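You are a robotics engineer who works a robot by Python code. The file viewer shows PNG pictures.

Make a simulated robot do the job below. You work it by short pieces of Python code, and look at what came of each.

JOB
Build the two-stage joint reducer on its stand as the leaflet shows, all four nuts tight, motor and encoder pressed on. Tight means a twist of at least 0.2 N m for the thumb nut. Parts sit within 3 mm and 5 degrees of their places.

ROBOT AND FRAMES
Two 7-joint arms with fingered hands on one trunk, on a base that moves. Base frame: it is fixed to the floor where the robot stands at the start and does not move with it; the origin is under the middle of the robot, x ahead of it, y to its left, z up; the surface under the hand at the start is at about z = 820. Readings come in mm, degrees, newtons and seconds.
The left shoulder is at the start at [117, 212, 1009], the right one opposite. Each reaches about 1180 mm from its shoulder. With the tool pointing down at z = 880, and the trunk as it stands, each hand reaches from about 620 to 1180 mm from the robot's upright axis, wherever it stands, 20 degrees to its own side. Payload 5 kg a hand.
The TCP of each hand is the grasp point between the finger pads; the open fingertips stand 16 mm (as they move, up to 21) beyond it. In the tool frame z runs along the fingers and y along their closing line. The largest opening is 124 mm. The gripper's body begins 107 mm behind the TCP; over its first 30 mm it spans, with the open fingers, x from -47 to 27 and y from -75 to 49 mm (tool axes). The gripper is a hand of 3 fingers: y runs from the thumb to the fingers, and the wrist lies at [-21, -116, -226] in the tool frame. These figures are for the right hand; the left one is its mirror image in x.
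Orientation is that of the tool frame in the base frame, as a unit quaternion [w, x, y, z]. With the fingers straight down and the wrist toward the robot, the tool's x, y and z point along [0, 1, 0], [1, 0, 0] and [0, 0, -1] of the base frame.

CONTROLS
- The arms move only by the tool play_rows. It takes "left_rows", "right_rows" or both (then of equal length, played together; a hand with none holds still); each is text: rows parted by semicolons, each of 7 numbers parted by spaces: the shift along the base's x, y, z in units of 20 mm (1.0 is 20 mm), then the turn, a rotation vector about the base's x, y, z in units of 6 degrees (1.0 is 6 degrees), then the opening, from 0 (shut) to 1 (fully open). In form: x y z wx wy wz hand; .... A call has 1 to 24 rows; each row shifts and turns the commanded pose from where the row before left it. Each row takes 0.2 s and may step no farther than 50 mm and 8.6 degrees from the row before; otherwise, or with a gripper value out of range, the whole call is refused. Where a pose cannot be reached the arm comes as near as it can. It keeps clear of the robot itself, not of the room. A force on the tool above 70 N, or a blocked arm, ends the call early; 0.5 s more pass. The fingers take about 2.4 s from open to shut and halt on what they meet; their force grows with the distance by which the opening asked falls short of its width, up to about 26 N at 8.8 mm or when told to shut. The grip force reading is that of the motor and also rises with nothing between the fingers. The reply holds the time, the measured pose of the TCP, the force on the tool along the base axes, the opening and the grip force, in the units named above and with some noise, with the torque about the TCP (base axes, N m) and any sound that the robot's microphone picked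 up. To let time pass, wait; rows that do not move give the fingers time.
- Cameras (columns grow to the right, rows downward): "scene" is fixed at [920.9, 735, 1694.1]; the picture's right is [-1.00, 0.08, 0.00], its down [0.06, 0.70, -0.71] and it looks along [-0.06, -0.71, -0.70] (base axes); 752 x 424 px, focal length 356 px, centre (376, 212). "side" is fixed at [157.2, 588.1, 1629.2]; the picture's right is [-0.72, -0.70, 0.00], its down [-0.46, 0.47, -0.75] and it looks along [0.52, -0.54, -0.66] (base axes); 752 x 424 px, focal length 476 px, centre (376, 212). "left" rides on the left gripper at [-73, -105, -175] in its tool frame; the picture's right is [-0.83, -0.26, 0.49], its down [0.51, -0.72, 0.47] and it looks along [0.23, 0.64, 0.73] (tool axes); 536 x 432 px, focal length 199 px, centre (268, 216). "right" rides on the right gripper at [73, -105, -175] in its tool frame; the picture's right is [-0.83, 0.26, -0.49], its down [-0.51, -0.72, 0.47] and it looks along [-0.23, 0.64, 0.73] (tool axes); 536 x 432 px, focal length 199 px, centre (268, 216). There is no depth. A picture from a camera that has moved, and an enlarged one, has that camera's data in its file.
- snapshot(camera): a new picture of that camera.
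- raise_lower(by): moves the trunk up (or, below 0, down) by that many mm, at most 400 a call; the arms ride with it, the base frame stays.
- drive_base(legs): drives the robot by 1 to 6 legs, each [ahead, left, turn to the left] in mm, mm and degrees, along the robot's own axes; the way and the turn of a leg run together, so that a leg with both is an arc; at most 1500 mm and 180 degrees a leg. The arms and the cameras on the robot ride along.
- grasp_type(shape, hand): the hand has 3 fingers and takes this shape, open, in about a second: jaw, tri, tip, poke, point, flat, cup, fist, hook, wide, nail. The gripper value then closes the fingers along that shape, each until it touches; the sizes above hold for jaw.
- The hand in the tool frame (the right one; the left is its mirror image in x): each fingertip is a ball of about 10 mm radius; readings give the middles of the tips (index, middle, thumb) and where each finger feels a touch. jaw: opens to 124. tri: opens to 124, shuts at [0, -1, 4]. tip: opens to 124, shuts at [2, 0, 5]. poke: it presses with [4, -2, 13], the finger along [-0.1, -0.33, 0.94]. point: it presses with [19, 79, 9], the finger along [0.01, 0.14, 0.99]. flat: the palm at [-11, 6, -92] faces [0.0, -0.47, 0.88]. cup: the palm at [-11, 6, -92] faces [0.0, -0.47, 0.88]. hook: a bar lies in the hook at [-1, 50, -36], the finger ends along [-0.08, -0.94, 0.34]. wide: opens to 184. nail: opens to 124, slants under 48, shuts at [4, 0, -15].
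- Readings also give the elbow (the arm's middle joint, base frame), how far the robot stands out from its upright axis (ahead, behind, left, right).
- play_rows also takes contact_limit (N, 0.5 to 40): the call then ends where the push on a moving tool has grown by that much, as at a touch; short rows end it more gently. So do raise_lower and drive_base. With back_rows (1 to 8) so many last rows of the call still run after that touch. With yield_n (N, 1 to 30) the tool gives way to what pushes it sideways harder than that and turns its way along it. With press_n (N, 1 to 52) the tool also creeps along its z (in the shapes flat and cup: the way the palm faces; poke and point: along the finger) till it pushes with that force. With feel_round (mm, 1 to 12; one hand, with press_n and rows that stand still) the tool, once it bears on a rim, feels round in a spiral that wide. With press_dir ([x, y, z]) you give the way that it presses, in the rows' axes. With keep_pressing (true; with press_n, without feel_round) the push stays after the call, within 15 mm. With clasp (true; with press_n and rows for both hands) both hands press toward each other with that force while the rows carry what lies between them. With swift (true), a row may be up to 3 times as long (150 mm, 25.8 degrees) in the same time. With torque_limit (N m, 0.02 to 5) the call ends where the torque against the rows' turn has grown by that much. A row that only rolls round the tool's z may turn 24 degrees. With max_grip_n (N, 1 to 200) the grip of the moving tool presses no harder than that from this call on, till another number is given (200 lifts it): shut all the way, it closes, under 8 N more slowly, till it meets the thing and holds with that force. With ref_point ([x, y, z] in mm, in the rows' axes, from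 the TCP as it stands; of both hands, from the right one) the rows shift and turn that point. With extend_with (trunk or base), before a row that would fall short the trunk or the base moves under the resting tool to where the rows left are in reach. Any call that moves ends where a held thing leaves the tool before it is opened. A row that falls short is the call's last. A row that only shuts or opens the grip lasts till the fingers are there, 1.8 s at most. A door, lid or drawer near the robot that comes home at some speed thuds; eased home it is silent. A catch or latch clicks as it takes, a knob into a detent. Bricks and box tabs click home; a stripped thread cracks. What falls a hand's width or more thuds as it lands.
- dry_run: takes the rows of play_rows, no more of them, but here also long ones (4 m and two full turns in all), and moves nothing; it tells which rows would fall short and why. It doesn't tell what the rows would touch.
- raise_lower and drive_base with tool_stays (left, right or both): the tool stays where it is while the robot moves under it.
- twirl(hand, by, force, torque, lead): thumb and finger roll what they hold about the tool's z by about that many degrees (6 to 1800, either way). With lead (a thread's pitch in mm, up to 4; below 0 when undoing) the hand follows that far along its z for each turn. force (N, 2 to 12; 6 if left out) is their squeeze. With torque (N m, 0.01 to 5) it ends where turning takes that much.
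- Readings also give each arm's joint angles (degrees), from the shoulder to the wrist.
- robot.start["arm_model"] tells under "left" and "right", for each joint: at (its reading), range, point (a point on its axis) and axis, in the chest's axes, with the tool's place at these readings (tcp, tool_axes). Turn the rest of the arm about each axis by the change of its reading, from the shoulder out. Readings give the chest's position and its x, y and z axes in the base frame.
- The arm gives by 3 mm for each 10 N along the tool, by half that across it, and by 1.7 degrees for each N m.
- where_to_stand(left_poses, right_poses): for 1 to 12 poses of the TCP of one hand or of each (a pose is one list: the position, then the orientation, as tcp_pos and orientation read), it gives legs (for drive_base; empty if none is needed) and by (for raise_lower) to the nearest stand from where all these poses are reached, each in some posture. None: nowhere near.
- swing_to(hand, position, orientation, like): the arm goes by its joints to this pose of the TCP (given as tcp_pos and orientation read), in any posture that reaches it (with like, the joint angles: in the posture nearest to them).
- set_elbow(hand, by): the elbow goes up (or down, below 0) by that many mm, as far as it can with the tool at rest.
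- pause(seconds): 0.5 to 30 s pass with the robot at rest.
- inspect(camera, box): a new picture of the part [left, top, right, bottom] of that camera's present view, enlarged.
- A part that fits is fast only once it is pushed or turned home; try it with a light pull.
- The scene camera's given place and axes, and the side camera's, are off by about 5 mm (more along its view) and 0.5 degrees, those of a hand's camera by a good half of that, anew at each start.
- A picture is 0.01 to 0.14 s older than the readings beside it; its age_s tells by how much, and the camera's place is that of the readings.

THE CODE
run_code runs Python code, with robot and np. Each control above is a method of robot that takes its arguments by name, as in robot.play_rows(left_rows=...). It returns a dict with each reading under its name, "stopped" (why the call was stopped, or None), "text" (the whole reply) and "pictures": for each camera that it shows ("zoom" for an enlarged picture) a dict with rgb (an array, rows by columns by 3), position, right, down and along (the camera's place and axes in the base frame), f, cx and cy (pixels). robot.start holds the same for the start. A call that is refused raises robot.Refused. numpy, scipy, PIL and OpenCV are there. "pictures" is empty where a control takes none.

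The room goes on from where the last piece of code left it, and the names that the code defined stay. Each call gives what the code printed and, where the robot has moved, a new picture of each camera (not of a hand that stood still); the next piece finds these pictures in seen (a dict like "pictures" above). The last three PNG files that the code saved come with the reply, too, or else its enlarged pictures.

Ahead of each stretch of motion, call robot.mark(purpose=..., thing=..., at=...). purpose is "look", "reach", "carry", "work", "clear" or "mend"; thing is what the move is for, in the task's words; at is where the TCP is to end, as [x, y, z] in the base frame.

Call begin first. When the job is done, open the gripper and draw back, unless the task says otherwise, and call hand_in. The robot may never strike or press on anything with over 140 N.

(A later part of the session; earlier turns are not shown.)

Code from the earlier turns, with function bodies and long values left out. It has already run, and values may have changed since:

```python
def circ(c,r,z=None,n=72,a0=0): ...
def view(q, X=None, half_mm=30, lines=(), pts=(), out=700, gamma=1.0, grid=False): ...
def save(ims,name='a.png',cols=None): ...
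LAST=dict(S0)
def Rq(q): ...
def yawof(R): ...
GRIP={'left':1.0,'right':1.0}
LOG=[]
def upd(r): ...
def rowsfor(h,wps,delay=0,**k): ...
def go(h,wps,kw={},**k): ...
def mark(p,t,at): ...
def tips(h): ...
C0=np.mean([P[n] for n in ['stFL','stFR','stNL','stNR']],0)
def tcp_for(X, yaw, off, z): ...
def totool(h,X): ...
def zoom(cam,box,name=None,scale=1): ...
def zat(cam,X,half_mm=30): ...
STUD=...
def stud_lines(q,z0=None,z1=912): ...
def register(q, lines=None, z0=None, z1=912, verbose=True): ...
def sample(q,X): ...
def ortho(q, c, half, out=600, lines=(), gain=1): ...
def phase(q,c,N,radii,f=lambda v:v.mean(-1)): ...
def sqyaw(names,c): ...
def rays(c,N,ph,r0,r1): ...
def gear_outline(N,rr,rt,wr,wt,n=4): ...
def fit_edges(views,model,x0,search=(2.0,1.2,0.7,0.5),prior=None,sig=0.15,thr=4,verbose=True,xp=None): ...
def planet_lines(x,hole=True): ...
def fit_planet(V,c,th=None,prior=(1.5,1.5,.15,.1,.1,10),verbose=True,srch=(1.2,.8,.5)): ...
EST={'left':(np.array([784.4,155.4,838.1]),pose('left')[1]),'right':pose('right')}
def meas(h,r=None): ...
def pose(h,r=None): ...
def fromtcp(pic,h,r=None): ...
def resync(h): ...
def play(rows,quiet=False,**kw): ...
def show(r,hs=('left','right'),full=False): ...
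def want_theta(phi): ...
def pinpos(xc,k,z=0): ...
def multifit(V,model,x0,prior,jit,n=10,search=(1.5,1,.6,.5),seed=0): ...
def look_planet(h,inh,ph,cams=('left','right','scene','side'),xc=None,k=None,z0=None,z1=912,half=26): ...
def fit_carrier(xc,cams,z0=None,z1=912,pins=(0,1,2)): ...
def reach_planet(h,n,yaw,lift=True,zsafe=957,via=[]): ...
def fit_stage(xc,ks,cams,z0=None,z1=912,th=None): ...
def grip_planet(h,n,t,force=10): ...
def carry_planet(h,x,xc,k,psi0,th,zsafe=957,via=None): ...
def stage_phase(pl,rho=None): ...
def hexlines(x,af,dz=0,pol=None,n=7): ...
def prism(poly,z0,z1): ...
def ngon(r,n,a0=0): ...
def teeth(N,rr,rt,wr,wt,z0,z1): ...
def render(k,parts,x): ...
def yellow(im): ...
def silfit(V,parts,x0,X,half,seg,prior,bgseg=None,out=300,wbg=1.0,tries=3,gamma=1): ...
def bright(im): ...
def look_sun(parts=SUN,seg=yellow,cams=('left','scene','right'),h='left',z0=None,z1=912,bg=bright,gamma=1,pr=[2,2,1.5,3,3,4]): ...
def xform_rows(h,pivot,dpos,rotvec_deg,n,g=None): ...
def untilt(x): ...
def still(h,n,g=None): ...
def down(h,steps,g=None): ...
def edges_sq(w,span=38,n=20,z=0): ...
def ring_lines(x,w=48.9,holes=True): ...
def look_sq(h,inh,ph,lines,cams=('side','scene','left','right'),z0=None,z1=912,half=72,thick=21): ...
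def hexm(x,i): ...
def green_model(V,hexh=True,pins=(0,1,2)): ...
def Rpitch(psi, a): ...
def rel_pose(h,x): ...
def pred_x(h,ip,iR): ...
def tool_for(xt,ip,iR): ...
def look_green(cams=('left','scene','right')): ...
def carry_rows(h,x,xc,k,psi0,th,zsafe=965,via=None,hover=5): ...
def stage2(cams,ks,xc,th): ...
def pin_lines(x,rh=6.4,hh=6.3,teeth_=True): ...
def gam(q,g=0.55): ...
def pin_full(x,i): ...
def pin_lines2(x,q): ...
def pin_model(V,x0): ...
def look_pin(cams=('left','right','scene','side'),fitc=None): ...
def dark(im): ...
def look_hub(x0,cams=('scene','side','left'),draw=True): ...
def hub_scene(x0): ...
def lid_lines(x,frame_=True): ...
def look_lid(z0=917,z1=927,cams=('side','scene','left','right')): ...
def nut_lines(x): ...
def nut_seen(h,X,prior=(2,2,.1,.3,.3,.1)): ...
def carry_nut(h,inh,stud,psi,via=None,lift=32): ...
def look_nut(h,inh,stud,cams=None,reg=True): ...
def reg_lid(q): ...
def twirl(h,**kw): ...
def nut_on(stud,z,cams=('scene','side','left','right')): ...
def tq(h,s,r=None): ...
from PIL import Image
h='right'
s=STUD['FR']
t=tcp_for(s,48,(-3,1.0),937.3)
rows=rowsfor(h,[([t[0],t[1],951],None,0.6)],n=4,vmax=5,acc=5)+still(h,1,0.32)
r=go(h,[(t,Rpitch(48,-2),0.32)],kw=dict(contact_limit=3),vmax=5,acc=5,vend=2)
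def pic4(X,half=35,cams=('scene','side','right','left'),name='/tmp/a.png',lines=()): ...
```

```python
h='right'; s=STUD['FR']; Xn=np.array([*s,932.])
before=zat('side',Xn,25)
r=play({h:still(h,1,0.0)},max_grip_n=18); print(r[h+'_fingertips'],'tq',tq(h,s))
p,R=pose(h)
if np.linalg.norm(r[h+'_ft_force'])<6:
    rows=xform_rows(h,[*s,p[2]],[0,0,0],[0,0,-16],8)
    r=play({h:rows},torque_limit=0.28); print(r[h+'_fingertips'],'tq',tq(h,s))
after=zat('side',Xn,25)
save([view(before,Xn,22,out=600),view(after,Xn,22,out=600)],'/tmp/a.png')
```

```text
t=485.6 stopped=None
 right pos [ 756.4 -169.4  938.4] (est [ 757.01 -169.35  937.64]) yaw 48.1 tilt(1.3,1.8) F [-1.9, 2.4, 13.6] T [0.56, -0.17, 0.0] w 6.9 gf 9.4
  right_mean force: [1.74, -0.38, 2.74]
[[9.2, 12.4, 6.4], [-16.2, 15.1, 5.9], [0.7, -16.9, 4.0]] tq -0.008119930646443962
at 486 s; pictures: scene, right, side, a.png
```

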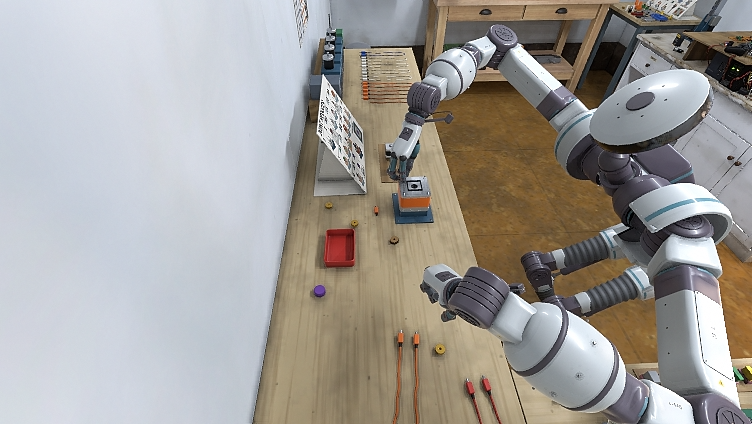

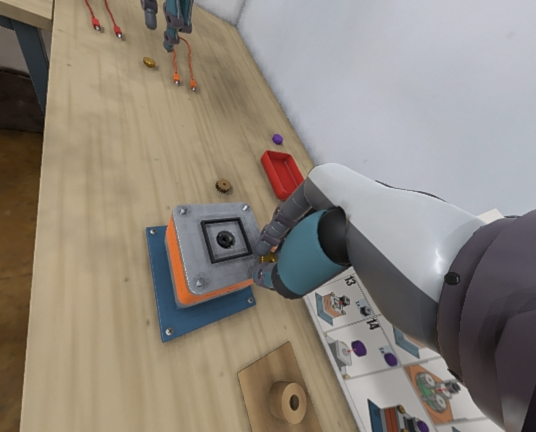

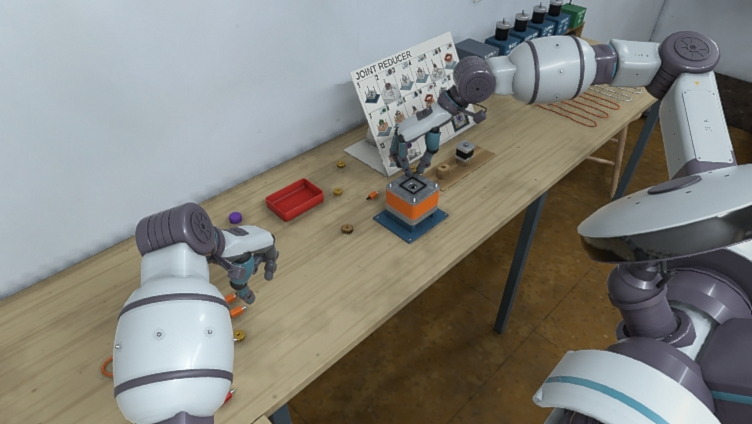

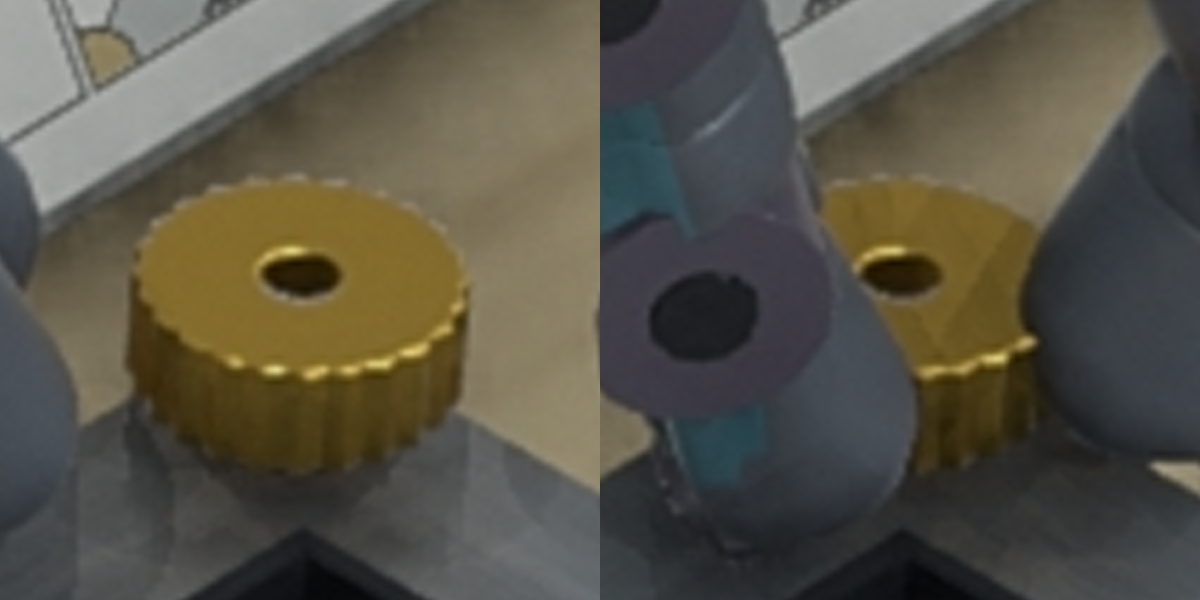

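```python
r=robot.snapshot(camera='side'); print([k for k in r if k!='pictures']); print(r['text'][:1500])
print(LAST['text'])
pic4(Xn,28)
```

```text
['stopped', 'text', 'taken']
taken
time_s: 485.6
left_tcp_pos: [733.9, 311.6, 923.3]
left_orientation: [0.0, 0.985, 0.172, 0.001]
left_ft_force: [1.2, 0.7, -0.1]
left_mean force: [-0.07, -0.13, 0.14]
left_ft_torque: [0.0, 0.02, 0.06]
left_grip_width: 40.4
left_finger_force: 0.1
left_shape: tip
left_fingertips: [[-1.1, 31.4, 6.0], [13.3, -4.5, -57.2], [0.2, -31.8, 1.8]]
left_joint angles: [121.5, 64.5, -62.5, 99.5, 110.9, -79.7, -34.2]
left_elbow: [352.2, 628.9, 995.5]
right_tcp_pos: [756.4, -169.4, 938.4]
right_orientation: [0.005, 0.358, 0.934, 0.019]
right_ft_force: [-1.9, 2.4, 13.6]
right_mean force: [1.74, -0.38, 2.74]
right_ft_torque: [0.56, -0.17, 0.0]
right_grip_width: 6.9
right_finger_force: 9.4
right_shape: jaw
right_fingertips: [[9.2, 12.4, 6.4], [-16.2, 15.1, 5.9], [0.7, -16.9, 4.0]]
right_joint angles: [-11.2, 126.4, 58.0, 108.7, 111.7, -44.9, -0.6]
right_elbow: [368.4, -580.7, 1193.2]
right joints allow a turn about the tool's z of: [130.0, -120.0]
trunk travel left (down, up): [-203.0, 360.0]
robot x, y, heading: [-0.1, 1.9, -0.1]
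stands out: [820.0, 304.0, 718.0, 672.0]
chest position: [101.1, 0.9, 1025.7]
chest axes: [[0.7681, 0.0, -0.6403], [-0.0002, 1.0, -0.0001], [0.6403, 0.0002, 0.7681]]
at 486 s; pictures: a.png
```

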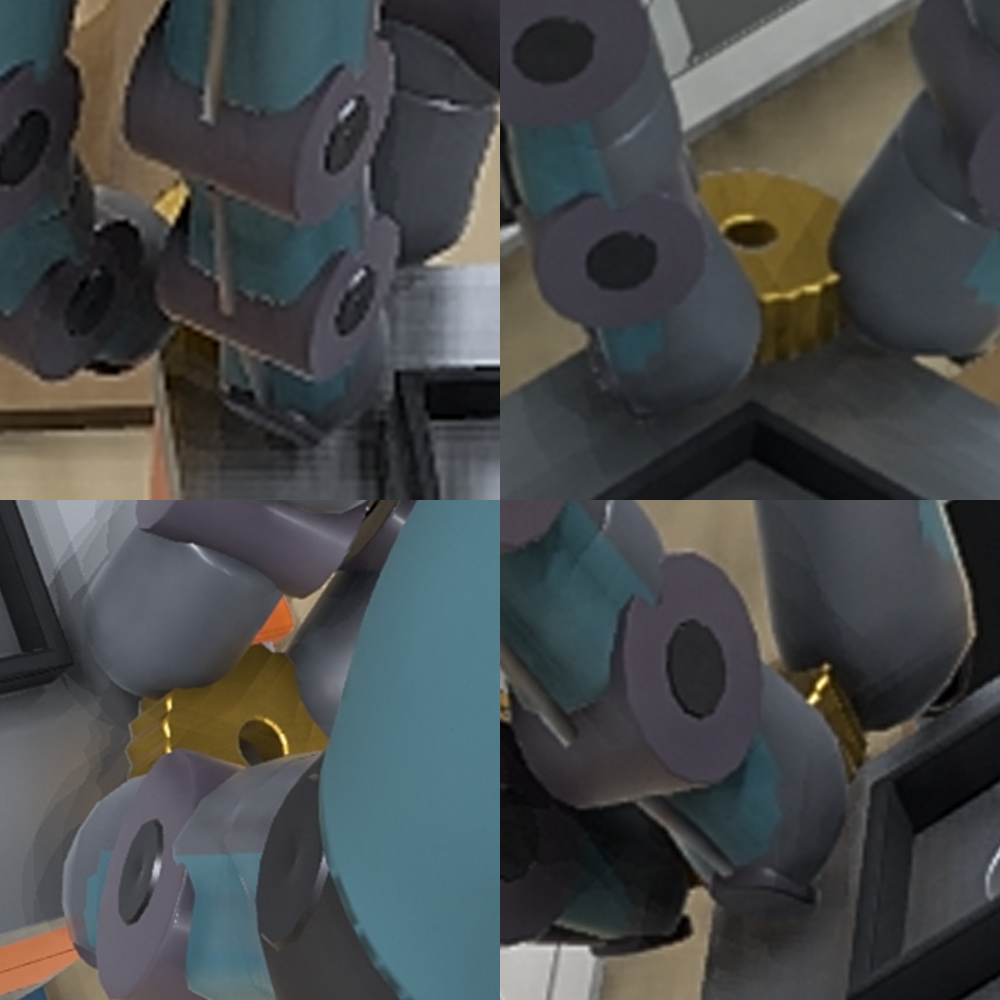

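```python
r=play({h:[[0,0,1/20,0,0,0,0]]+still(h,3,0.0)}); print(r[h+'_fingertips'],'tq',tq(h,s))
pic4(Xn,28)
```

```text
t=486.6 stopped=None
 right pos [ 755.8 -168.5  940.5] (est [ 756.59 -169.05  939.29]) yaw 48.1 tilt(1.0,1.4) F [-3.0, 3.9, 3.8] T [-0.01, 0.06, 0.06] w 6.4 gf 18.2
  right_mean force: [-3.08, 3.15, 2.78]
  right_touch: [[3.3, 7.8, 11.5], [-13.6, 12.2, 6.0], [1.2, -7.5, 5.1]]
[[9.6, 6.2, 3.6], [-16.0, 14.6, 5.9], [2.7, -10.8, 2.3]] tq 0.047059345004353687
at 487 s; pictures: scene, side, a.png
```

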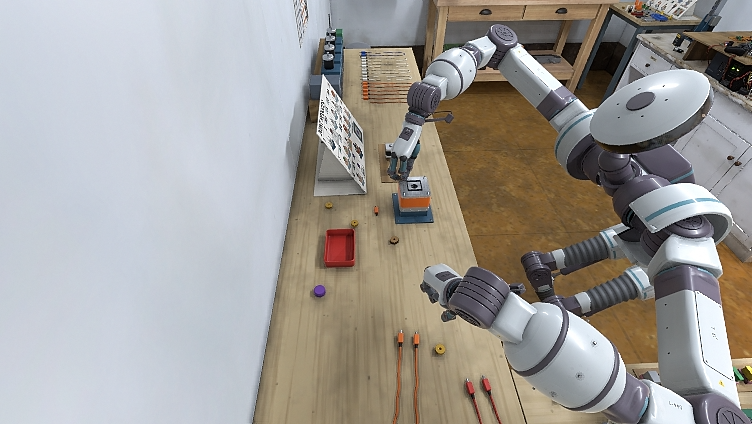

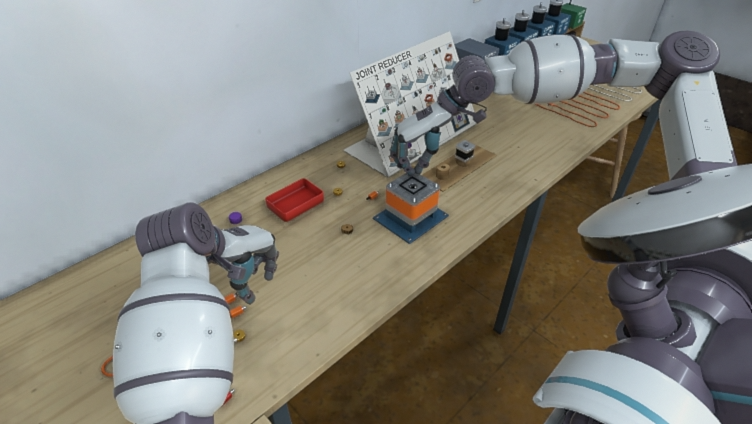

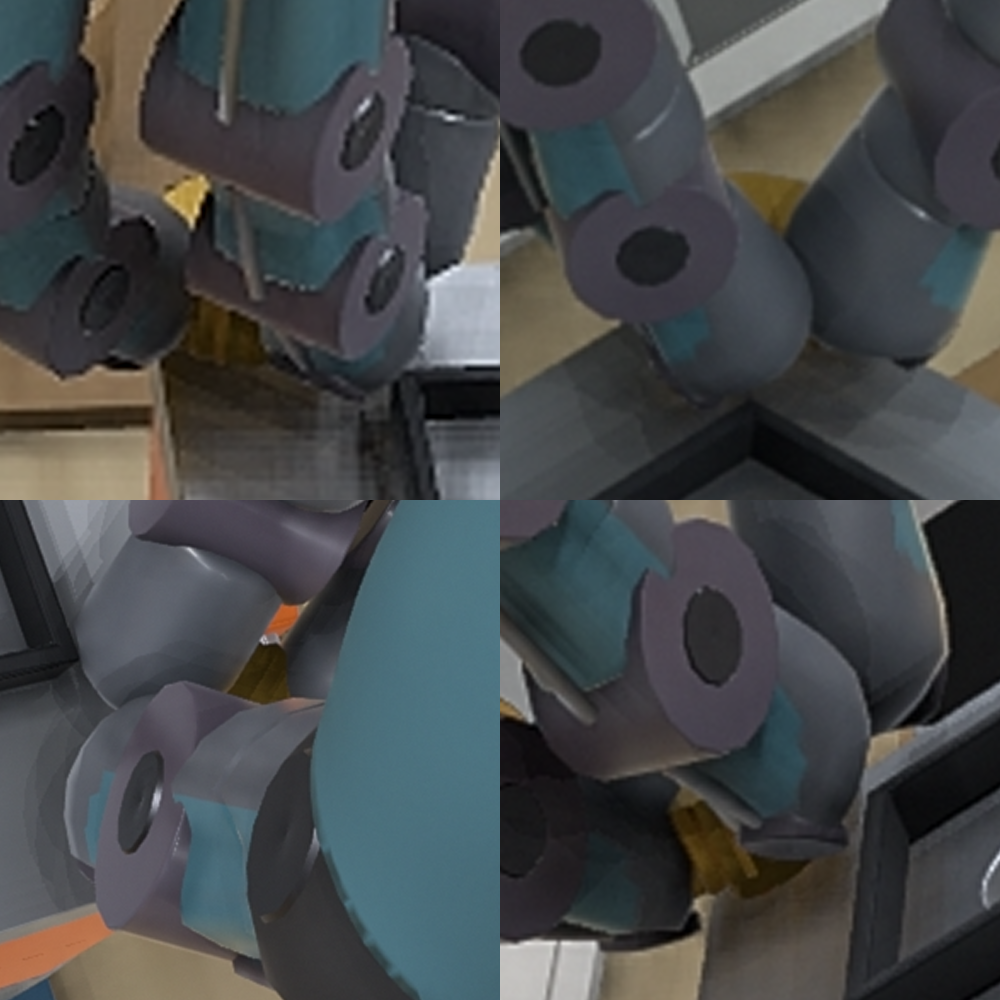

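```python
h='right'; s=STUD['FR']
t=tcp_for(s,51,(0.3,-1.0),935.6)
mark('mend','thumb nut',t)
cmd=np.array([757.0,-169.3,938.3])
d=np.r_[t[:2]-cmd[:2],0]/2/20
rows=still(h,1,0.33)+[[d[0],d[1],7/20,0,0,1.5/6,0.36],[d[0],d[1],7/20,0,0,1.5/6,0.42]]
r=play({h:rows},max_grip_n=13); resync(h)
if r[h+'_tcp_pos'][2]>950:
    r=upd(robot.grasp_type(shape='tip',hand=h)); GRIP[h]=1.0; resync(h); show(r,[h])
    rows=rowsfor(h,[([t[0],t[1],951],None,0.6)],n=4,vmax=5,acc=5)+still(h,1,0.31)
    r=play({h:rows}); print(r[h+'_fingertips'])
    r=go(h,[([t[0],t[1],940],Rpitch(51,-2),0.31),(t,None,0.31)],kw=dict(contact_limit=3),vmax=5,acc=5,vend=2,rad=2); print(r[h+'_fingertips'])
print('nut in tool',totool(h,[*s,934.1]))
pic4(Xn,32)
```

```text
t=489.8 stopped=None
 right pos [ 763.2 -170.3  950.1] (est [ 761.89 -169.96  952.17]) yaw 51.0 tilt(1.3,1.6) F [0.1, -0.1, -0.2] T [0.01, 0.04, 0.03] w 50.5 gf 0.0
t=490.7 stopped=None
 right pos [ 763.1 -170.2  950.1] (est [ 763.1 -170.2  950.1]) yaw 51.0 tilt(1.3,1.6) F [0.0, -0.7, 0.0] T [0.02, 0.01, 0.0] w 114.2 gf 0.2
t=495.8 stopped=None
 right pos [ 760.8 -169.6  953.6] (est [ 761.32 -169.87  951.91]) yaw 51.0 tilt(1.3,1.6) F [0.6, 0.3, -0.1] T [-0.01, 0.03, 0.03] w 38.4 gf 0.1
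[[-0.2, 28.5, 4.8], [-13.0, -4.1, -56.6], [-0.2, -30.5, 4.0]]
t=497.1 stopped=None
 right pos [ 760.9 -169.6  936.6] (est [ 761.36 -169.87  935.95]) yaw 51.0 tilt(1.3,1.6) F [-0.4, 0.5, 0.3] T [0.0, 0.03, 0.0] w 38.4 gf 0.1
[[-0.2, 28.5, 4.8], [-13.0, -4.1, -56.6], [-0.2, -30.5, 4.0]]
nut in tool [ 0.02 -1.02  1.81]
at 497 s; pictures: scene, right, side, a.png
```

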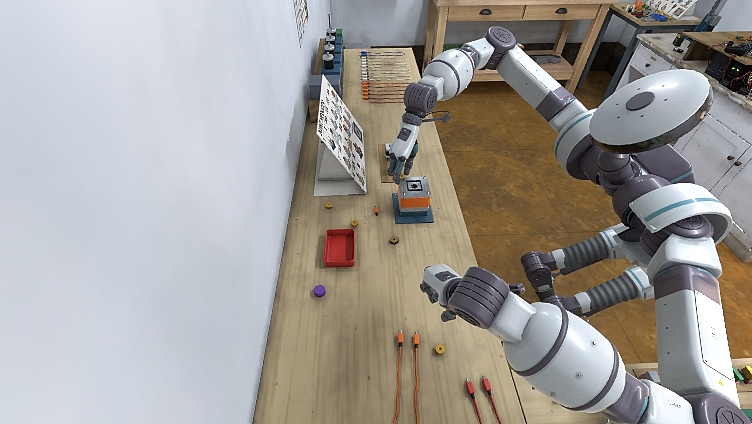

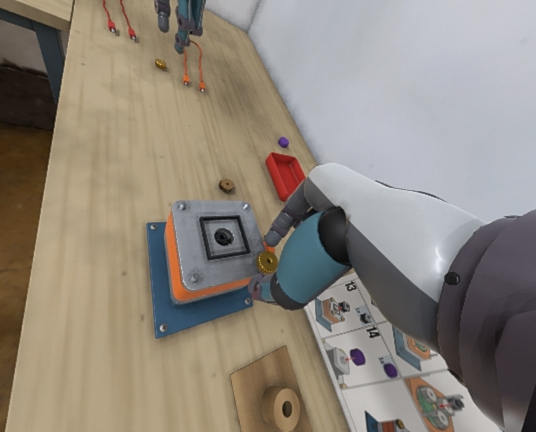

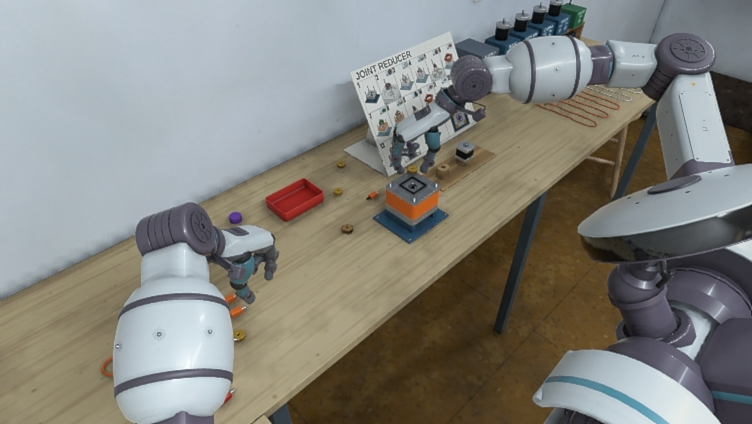

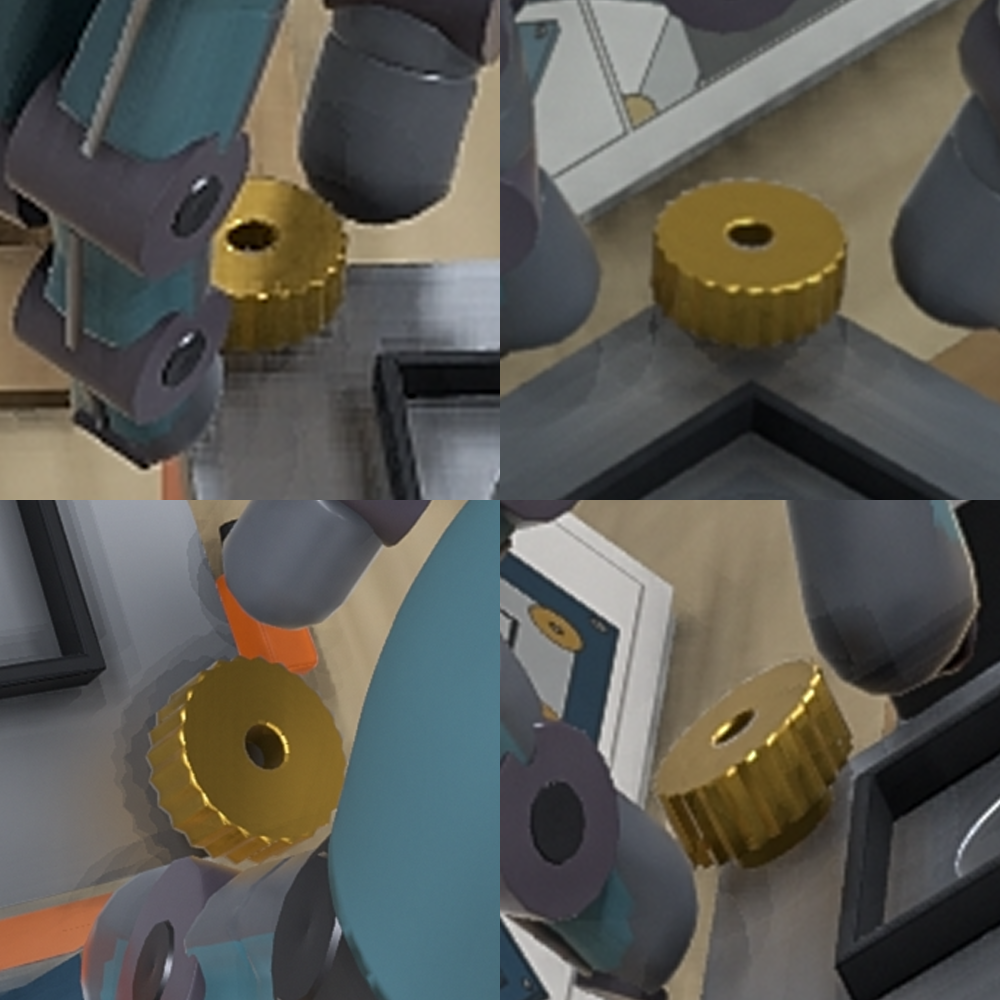

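```python
x=nut_seen(h,np.array([*s,934.1]))
p,R=pose(h); T=tips(h)
V=[zat(c,Xn,40) for c in ('scene','side')]+[reg_lid(zat(c,np.r_[(Xn[:2]+C0[:2])/2,925],75)) for c in ('left','right')]
def ball(q,c,r=9.5):
    d=c-q['position']; d/=np.linalg.norm(d); a=np.cross(d,[0,0,1]); a/=np.linalg.norm(a); b=np.cross(d,a); th=np.linspace(0,2*np.pi,60)
    return c+r*(np.cos(th)[:,None]*a+np.sin(th)[:,None]*b)
save([view(q,Xn,45,[ball(q,T[0]),ball(q,T[2]),circ([*s,934.1],12)],out=650) for q in V],'/tmp/a.png',2)
print(T)
```

```text
fit [ 761.82 -171.08  934.1     0.14   -0.01    0.  ] inliers 79
seen [-1.12 -0.72  1.82] BA [ 0.02 -1.02  1.81] [[-0.2, 28.5, 4.8], [-13.0, -4.1, -56.6], [-0.2, -30.5, 4.0]]
reg left [ 0.2   0.04 -0.76] 95
reg right [ 0.16  0.14 -0.34] 92
[[ 779.55 -147.74  932.16]
 [ 767.61 -182.8   992.37]
 [ 742.41 -193.57  930.87]]
at 497 s; pictures: c.png, a.png
```

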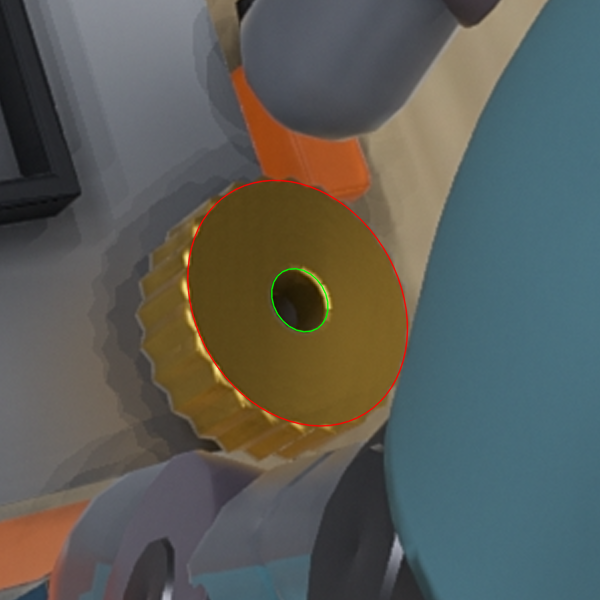

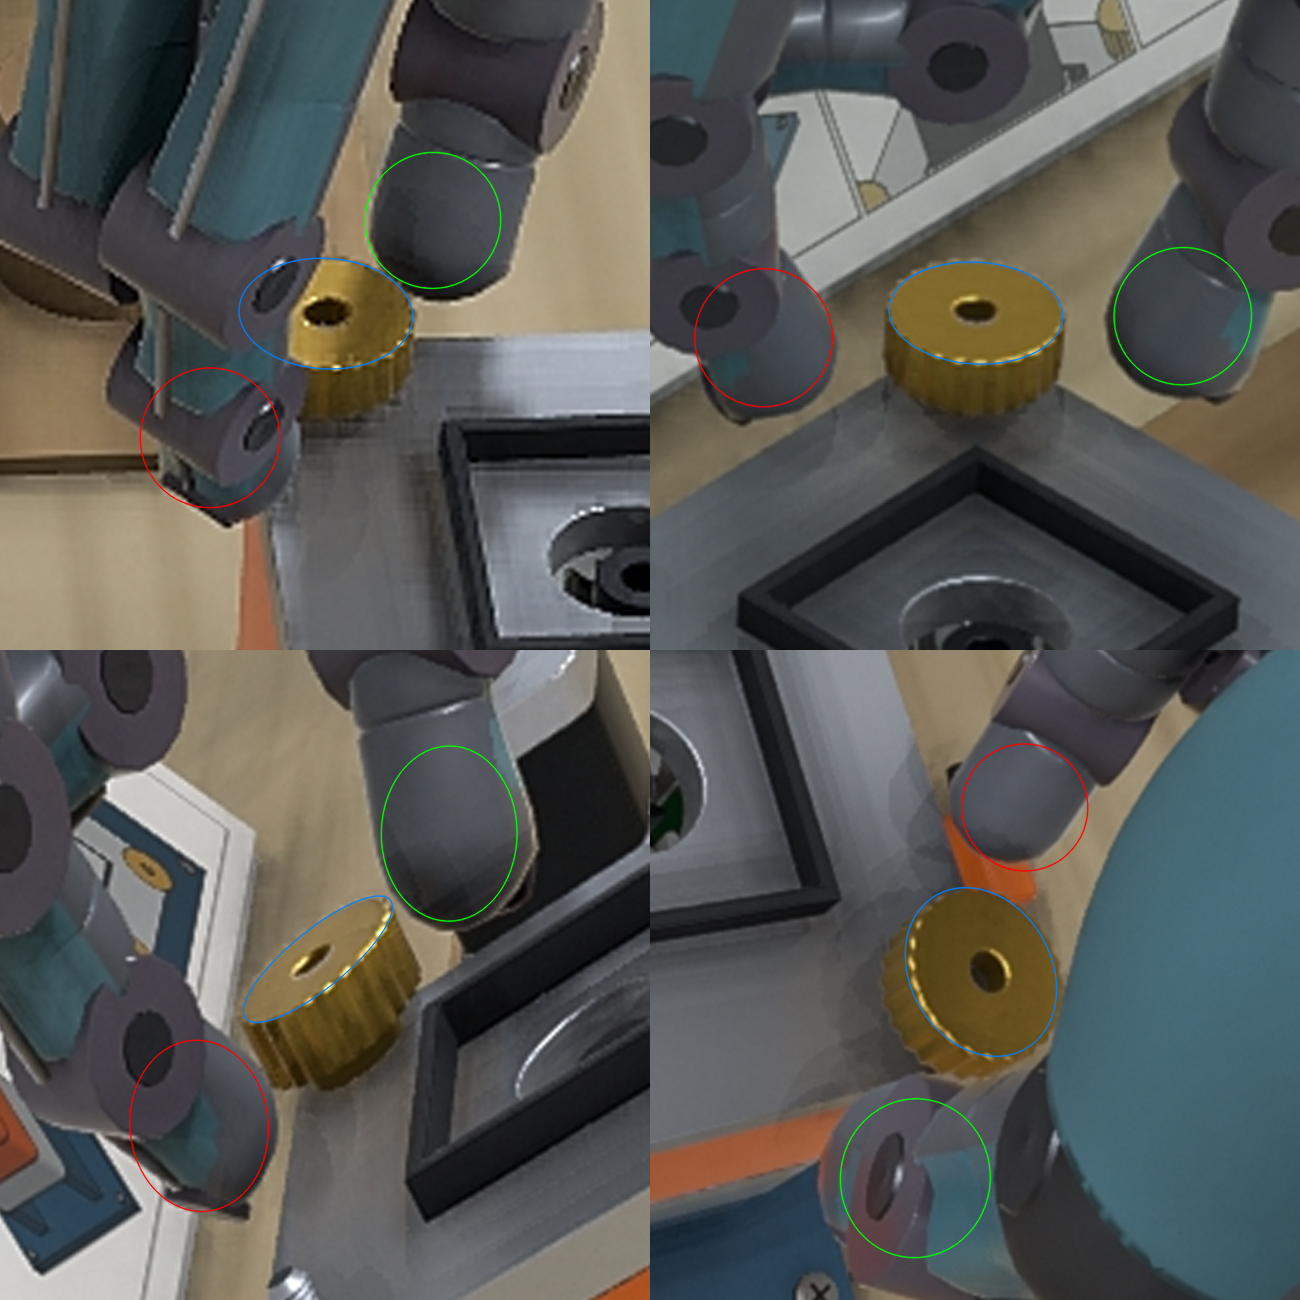

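```python
p,R=pose(h); d=R.apply([-2.2,0,0]); d[2]=-0.3
mark('work','thumb nut',p+d)
r=play({h:[[*(d/2/20),0,0,0,0.31],[*(d/2/20),0,0,0,0.28]]+still(h,1,0.0)+still(h,2,0.0)},max_grip_n=13); print(r[h+'_fingertips'],'tq',tq(h,s))
print('nut in tool',totool(h,[*s,934.1]))
b4=zat('side',Xn,25)
pic4(Xn,28)
```

```text
t=499.4 stopped=None
 right pos [ 762.9 -170.8  937.9] (est [ 763.01 -171.1   936.44]) yaw 51.0 tilt(1.3,1.6) F [0.6, 0.7, 0.5] T [-0.01, -0.02, -0.01] w 16.1 gf 12.4
  right_mean force: [0.79, 1.05, 2.29]
  right_touch: [[2.2, 9.8, 5.1], None, [0.0, -14.1, 3.1]]
[[3.3, 14.2, 5.3], [-13.2, -3.8, -62.7], [-0.3, -18.5, 3.3]] tq -0.008373439370137566
nut in tool [ 2.07 -1.13  2.3 ]
at 499 s; pictures: scene, right, side, a.png
```

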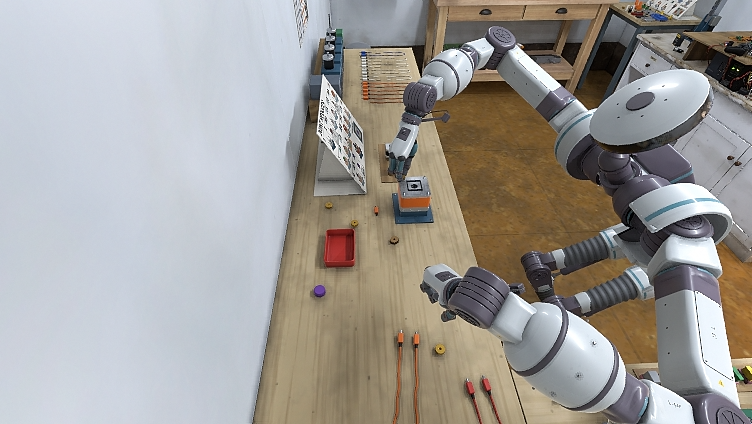

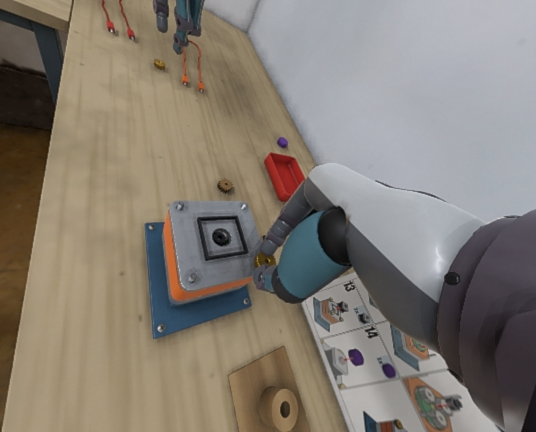

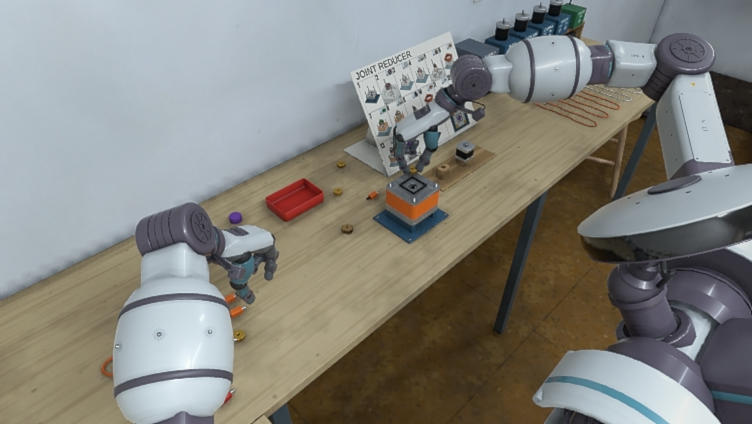

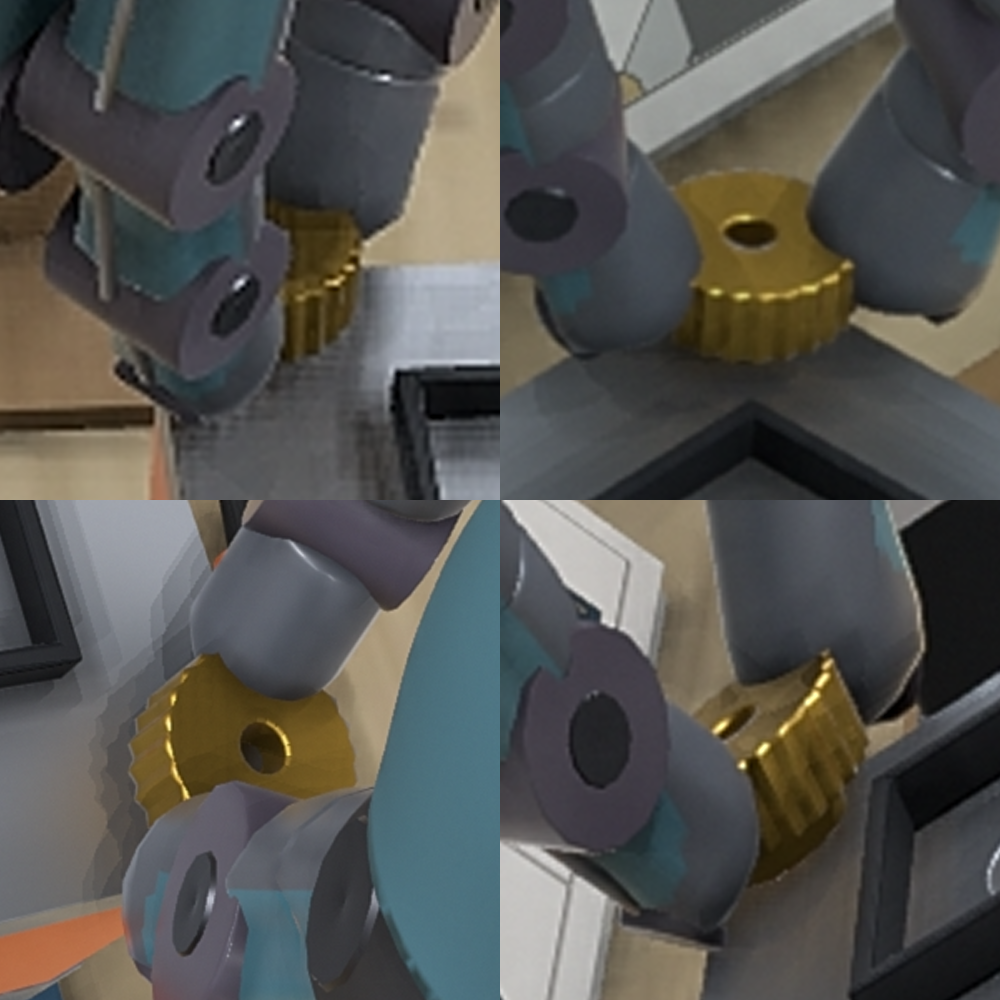

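```python
p,R=pose(h)
rows=xform_rows(h,[*s,p[2]],[0,0,-0.3],[0,0,-21],7)
r=play({h:rows},torque_limit=0.28); print(r[h+'_fingertips'],'tq',tq(h,s))
af=zat('side',Xn,25)
save([view(b4,Xn,22,out=600),view(af,Xn,22,out=600)],'/tmp/b.png')
pic4(Xn,28)
```

```text
t=501.3 stopped=None
 right pos [ 761.6 -169.3  939.5] (est [ 761.6 -169.3  939.5]) yaw 30.1 tilt(1.3,1.3) F [0.0, 6.5, -0.3] T [-0.01, 0.0, 0.04] w 12.6 gf 13.2
  right_touch: [[2.8, 11.1, 4.6], None, [-0.9, -13.1, 4.7]]
[[4.3, 13.6, 5.7], [-12.8, -3.1, -71.4], [-1.3, -17.7, 3.1]] tq 0.04558837337822035
at 501 s; pictures: scene, right, side, b.png, a.png
```

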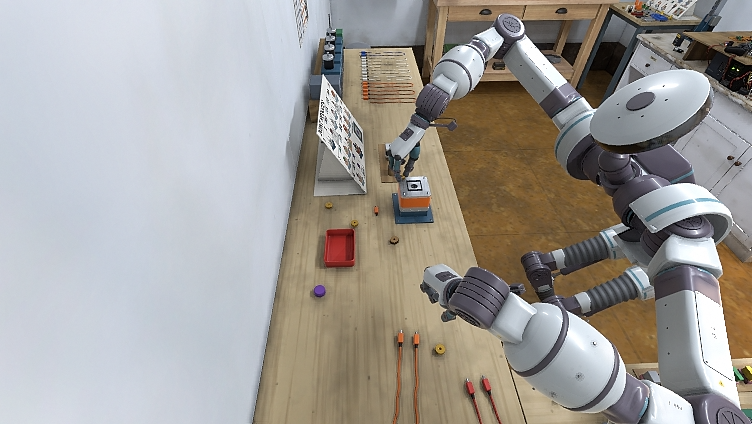

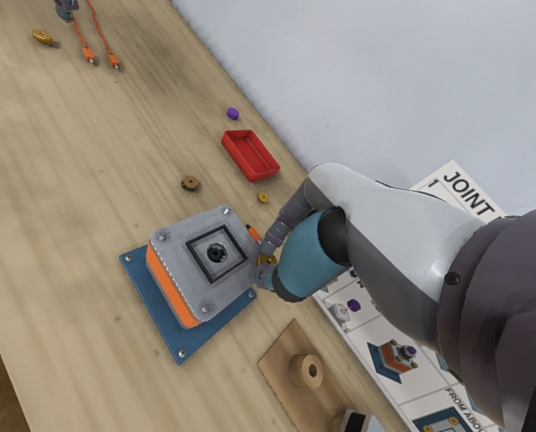

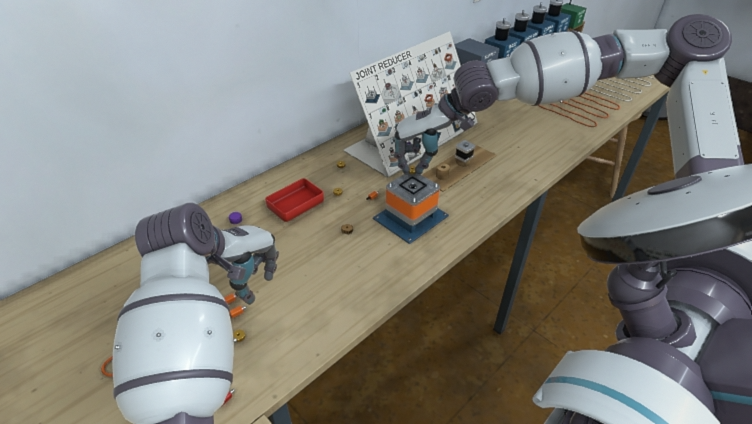

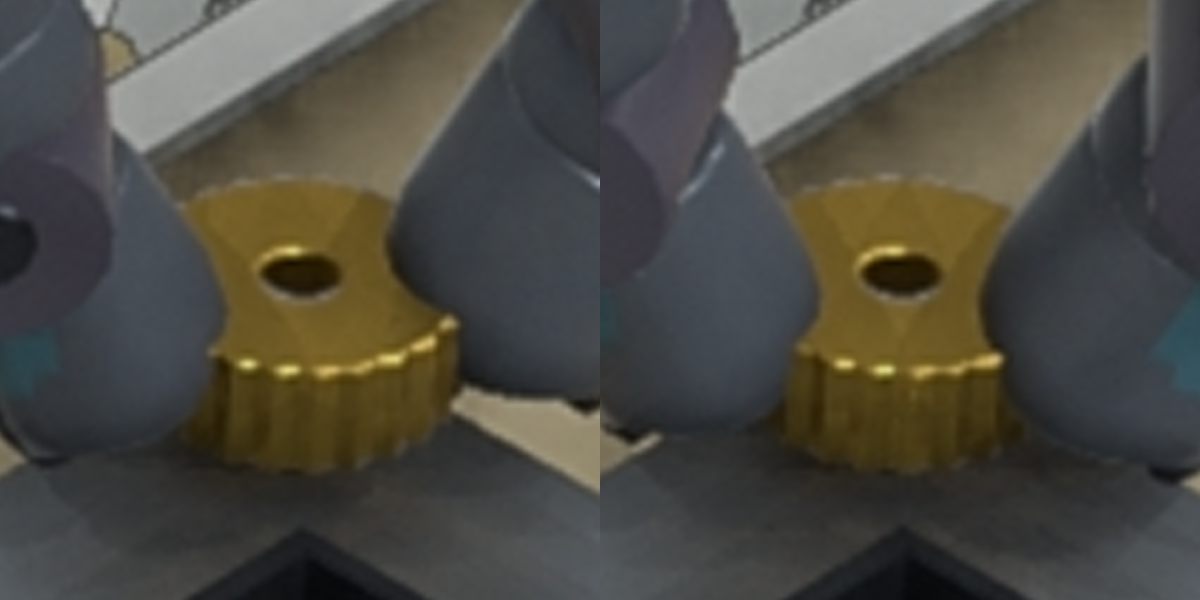

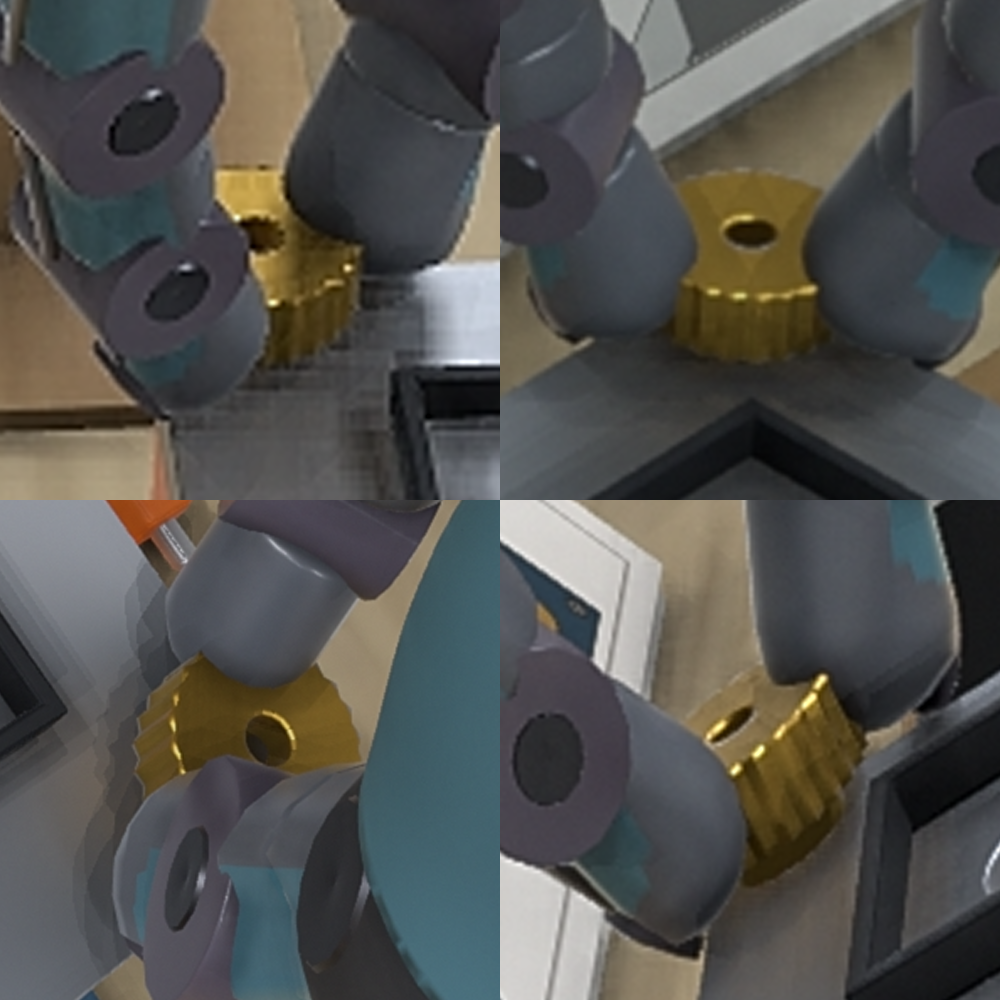

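```python
def unwrap(q,c,z,r,a0,a1,n=900):
    th=np.radians(np.linspace(a0,a1,n)); zz=np.array(z)[:,None]
    X=np.stack(np.broadcast_arrays(c[0]+r*np.cos(th)[None],c[1]+r*np.sin(th)[None],zz),-1)
    return np.clip(sample(q,X),0,255).astype(np.uint8)
p,R=pose(h)
rows=xform_rows(h,[*s,p[2]],[0,0,-1.0],[0,0,-7.5],2)
r=play({h:rows},torque_limit=0.28); print(r[h+'_fingertips'],'tq',tq(h,s))
af2=zat('side',Xn,25)
zs=np.linspace(936,923,100)
ims=[unwrap(q,s,zs,12.2,70,190,1200) for q in (before,after,b4,af,af2)]
im=np.vstack(ims); im=np.clip(im*1.6,0,255).astype(np.uint8); im[:,::150]=(255,0,0)
Image.fromarray(im).save('/tmp/b.png')
save([view(af,Xn,22,out=600),view(af2,Xn,22,out=600)],'/tmp/a.png')
```

```text
t=502.2 stopped=None
 right pos [ 762.1 -169.4  939.3] (est [ 761.88 -169.42  938.78]) yaw 22.7 tilt(1.7,1.2) F [-1.8, 7.1, 2.7] T [0.02, 0.04, 0.02] w 12.5 gf 12.8
  right_touch: [[3.2, 10.0, 4.5], None, [-1.4, -13.1, 4.3]]
[[4.3, 13.6, 5.7], [-12.8, -3.1, -71.4], [-0.2, -17.1, 2.7]] tq 0.03183001581497065
at 502 s; pictures: scene, right, side, b.png, a.png
```

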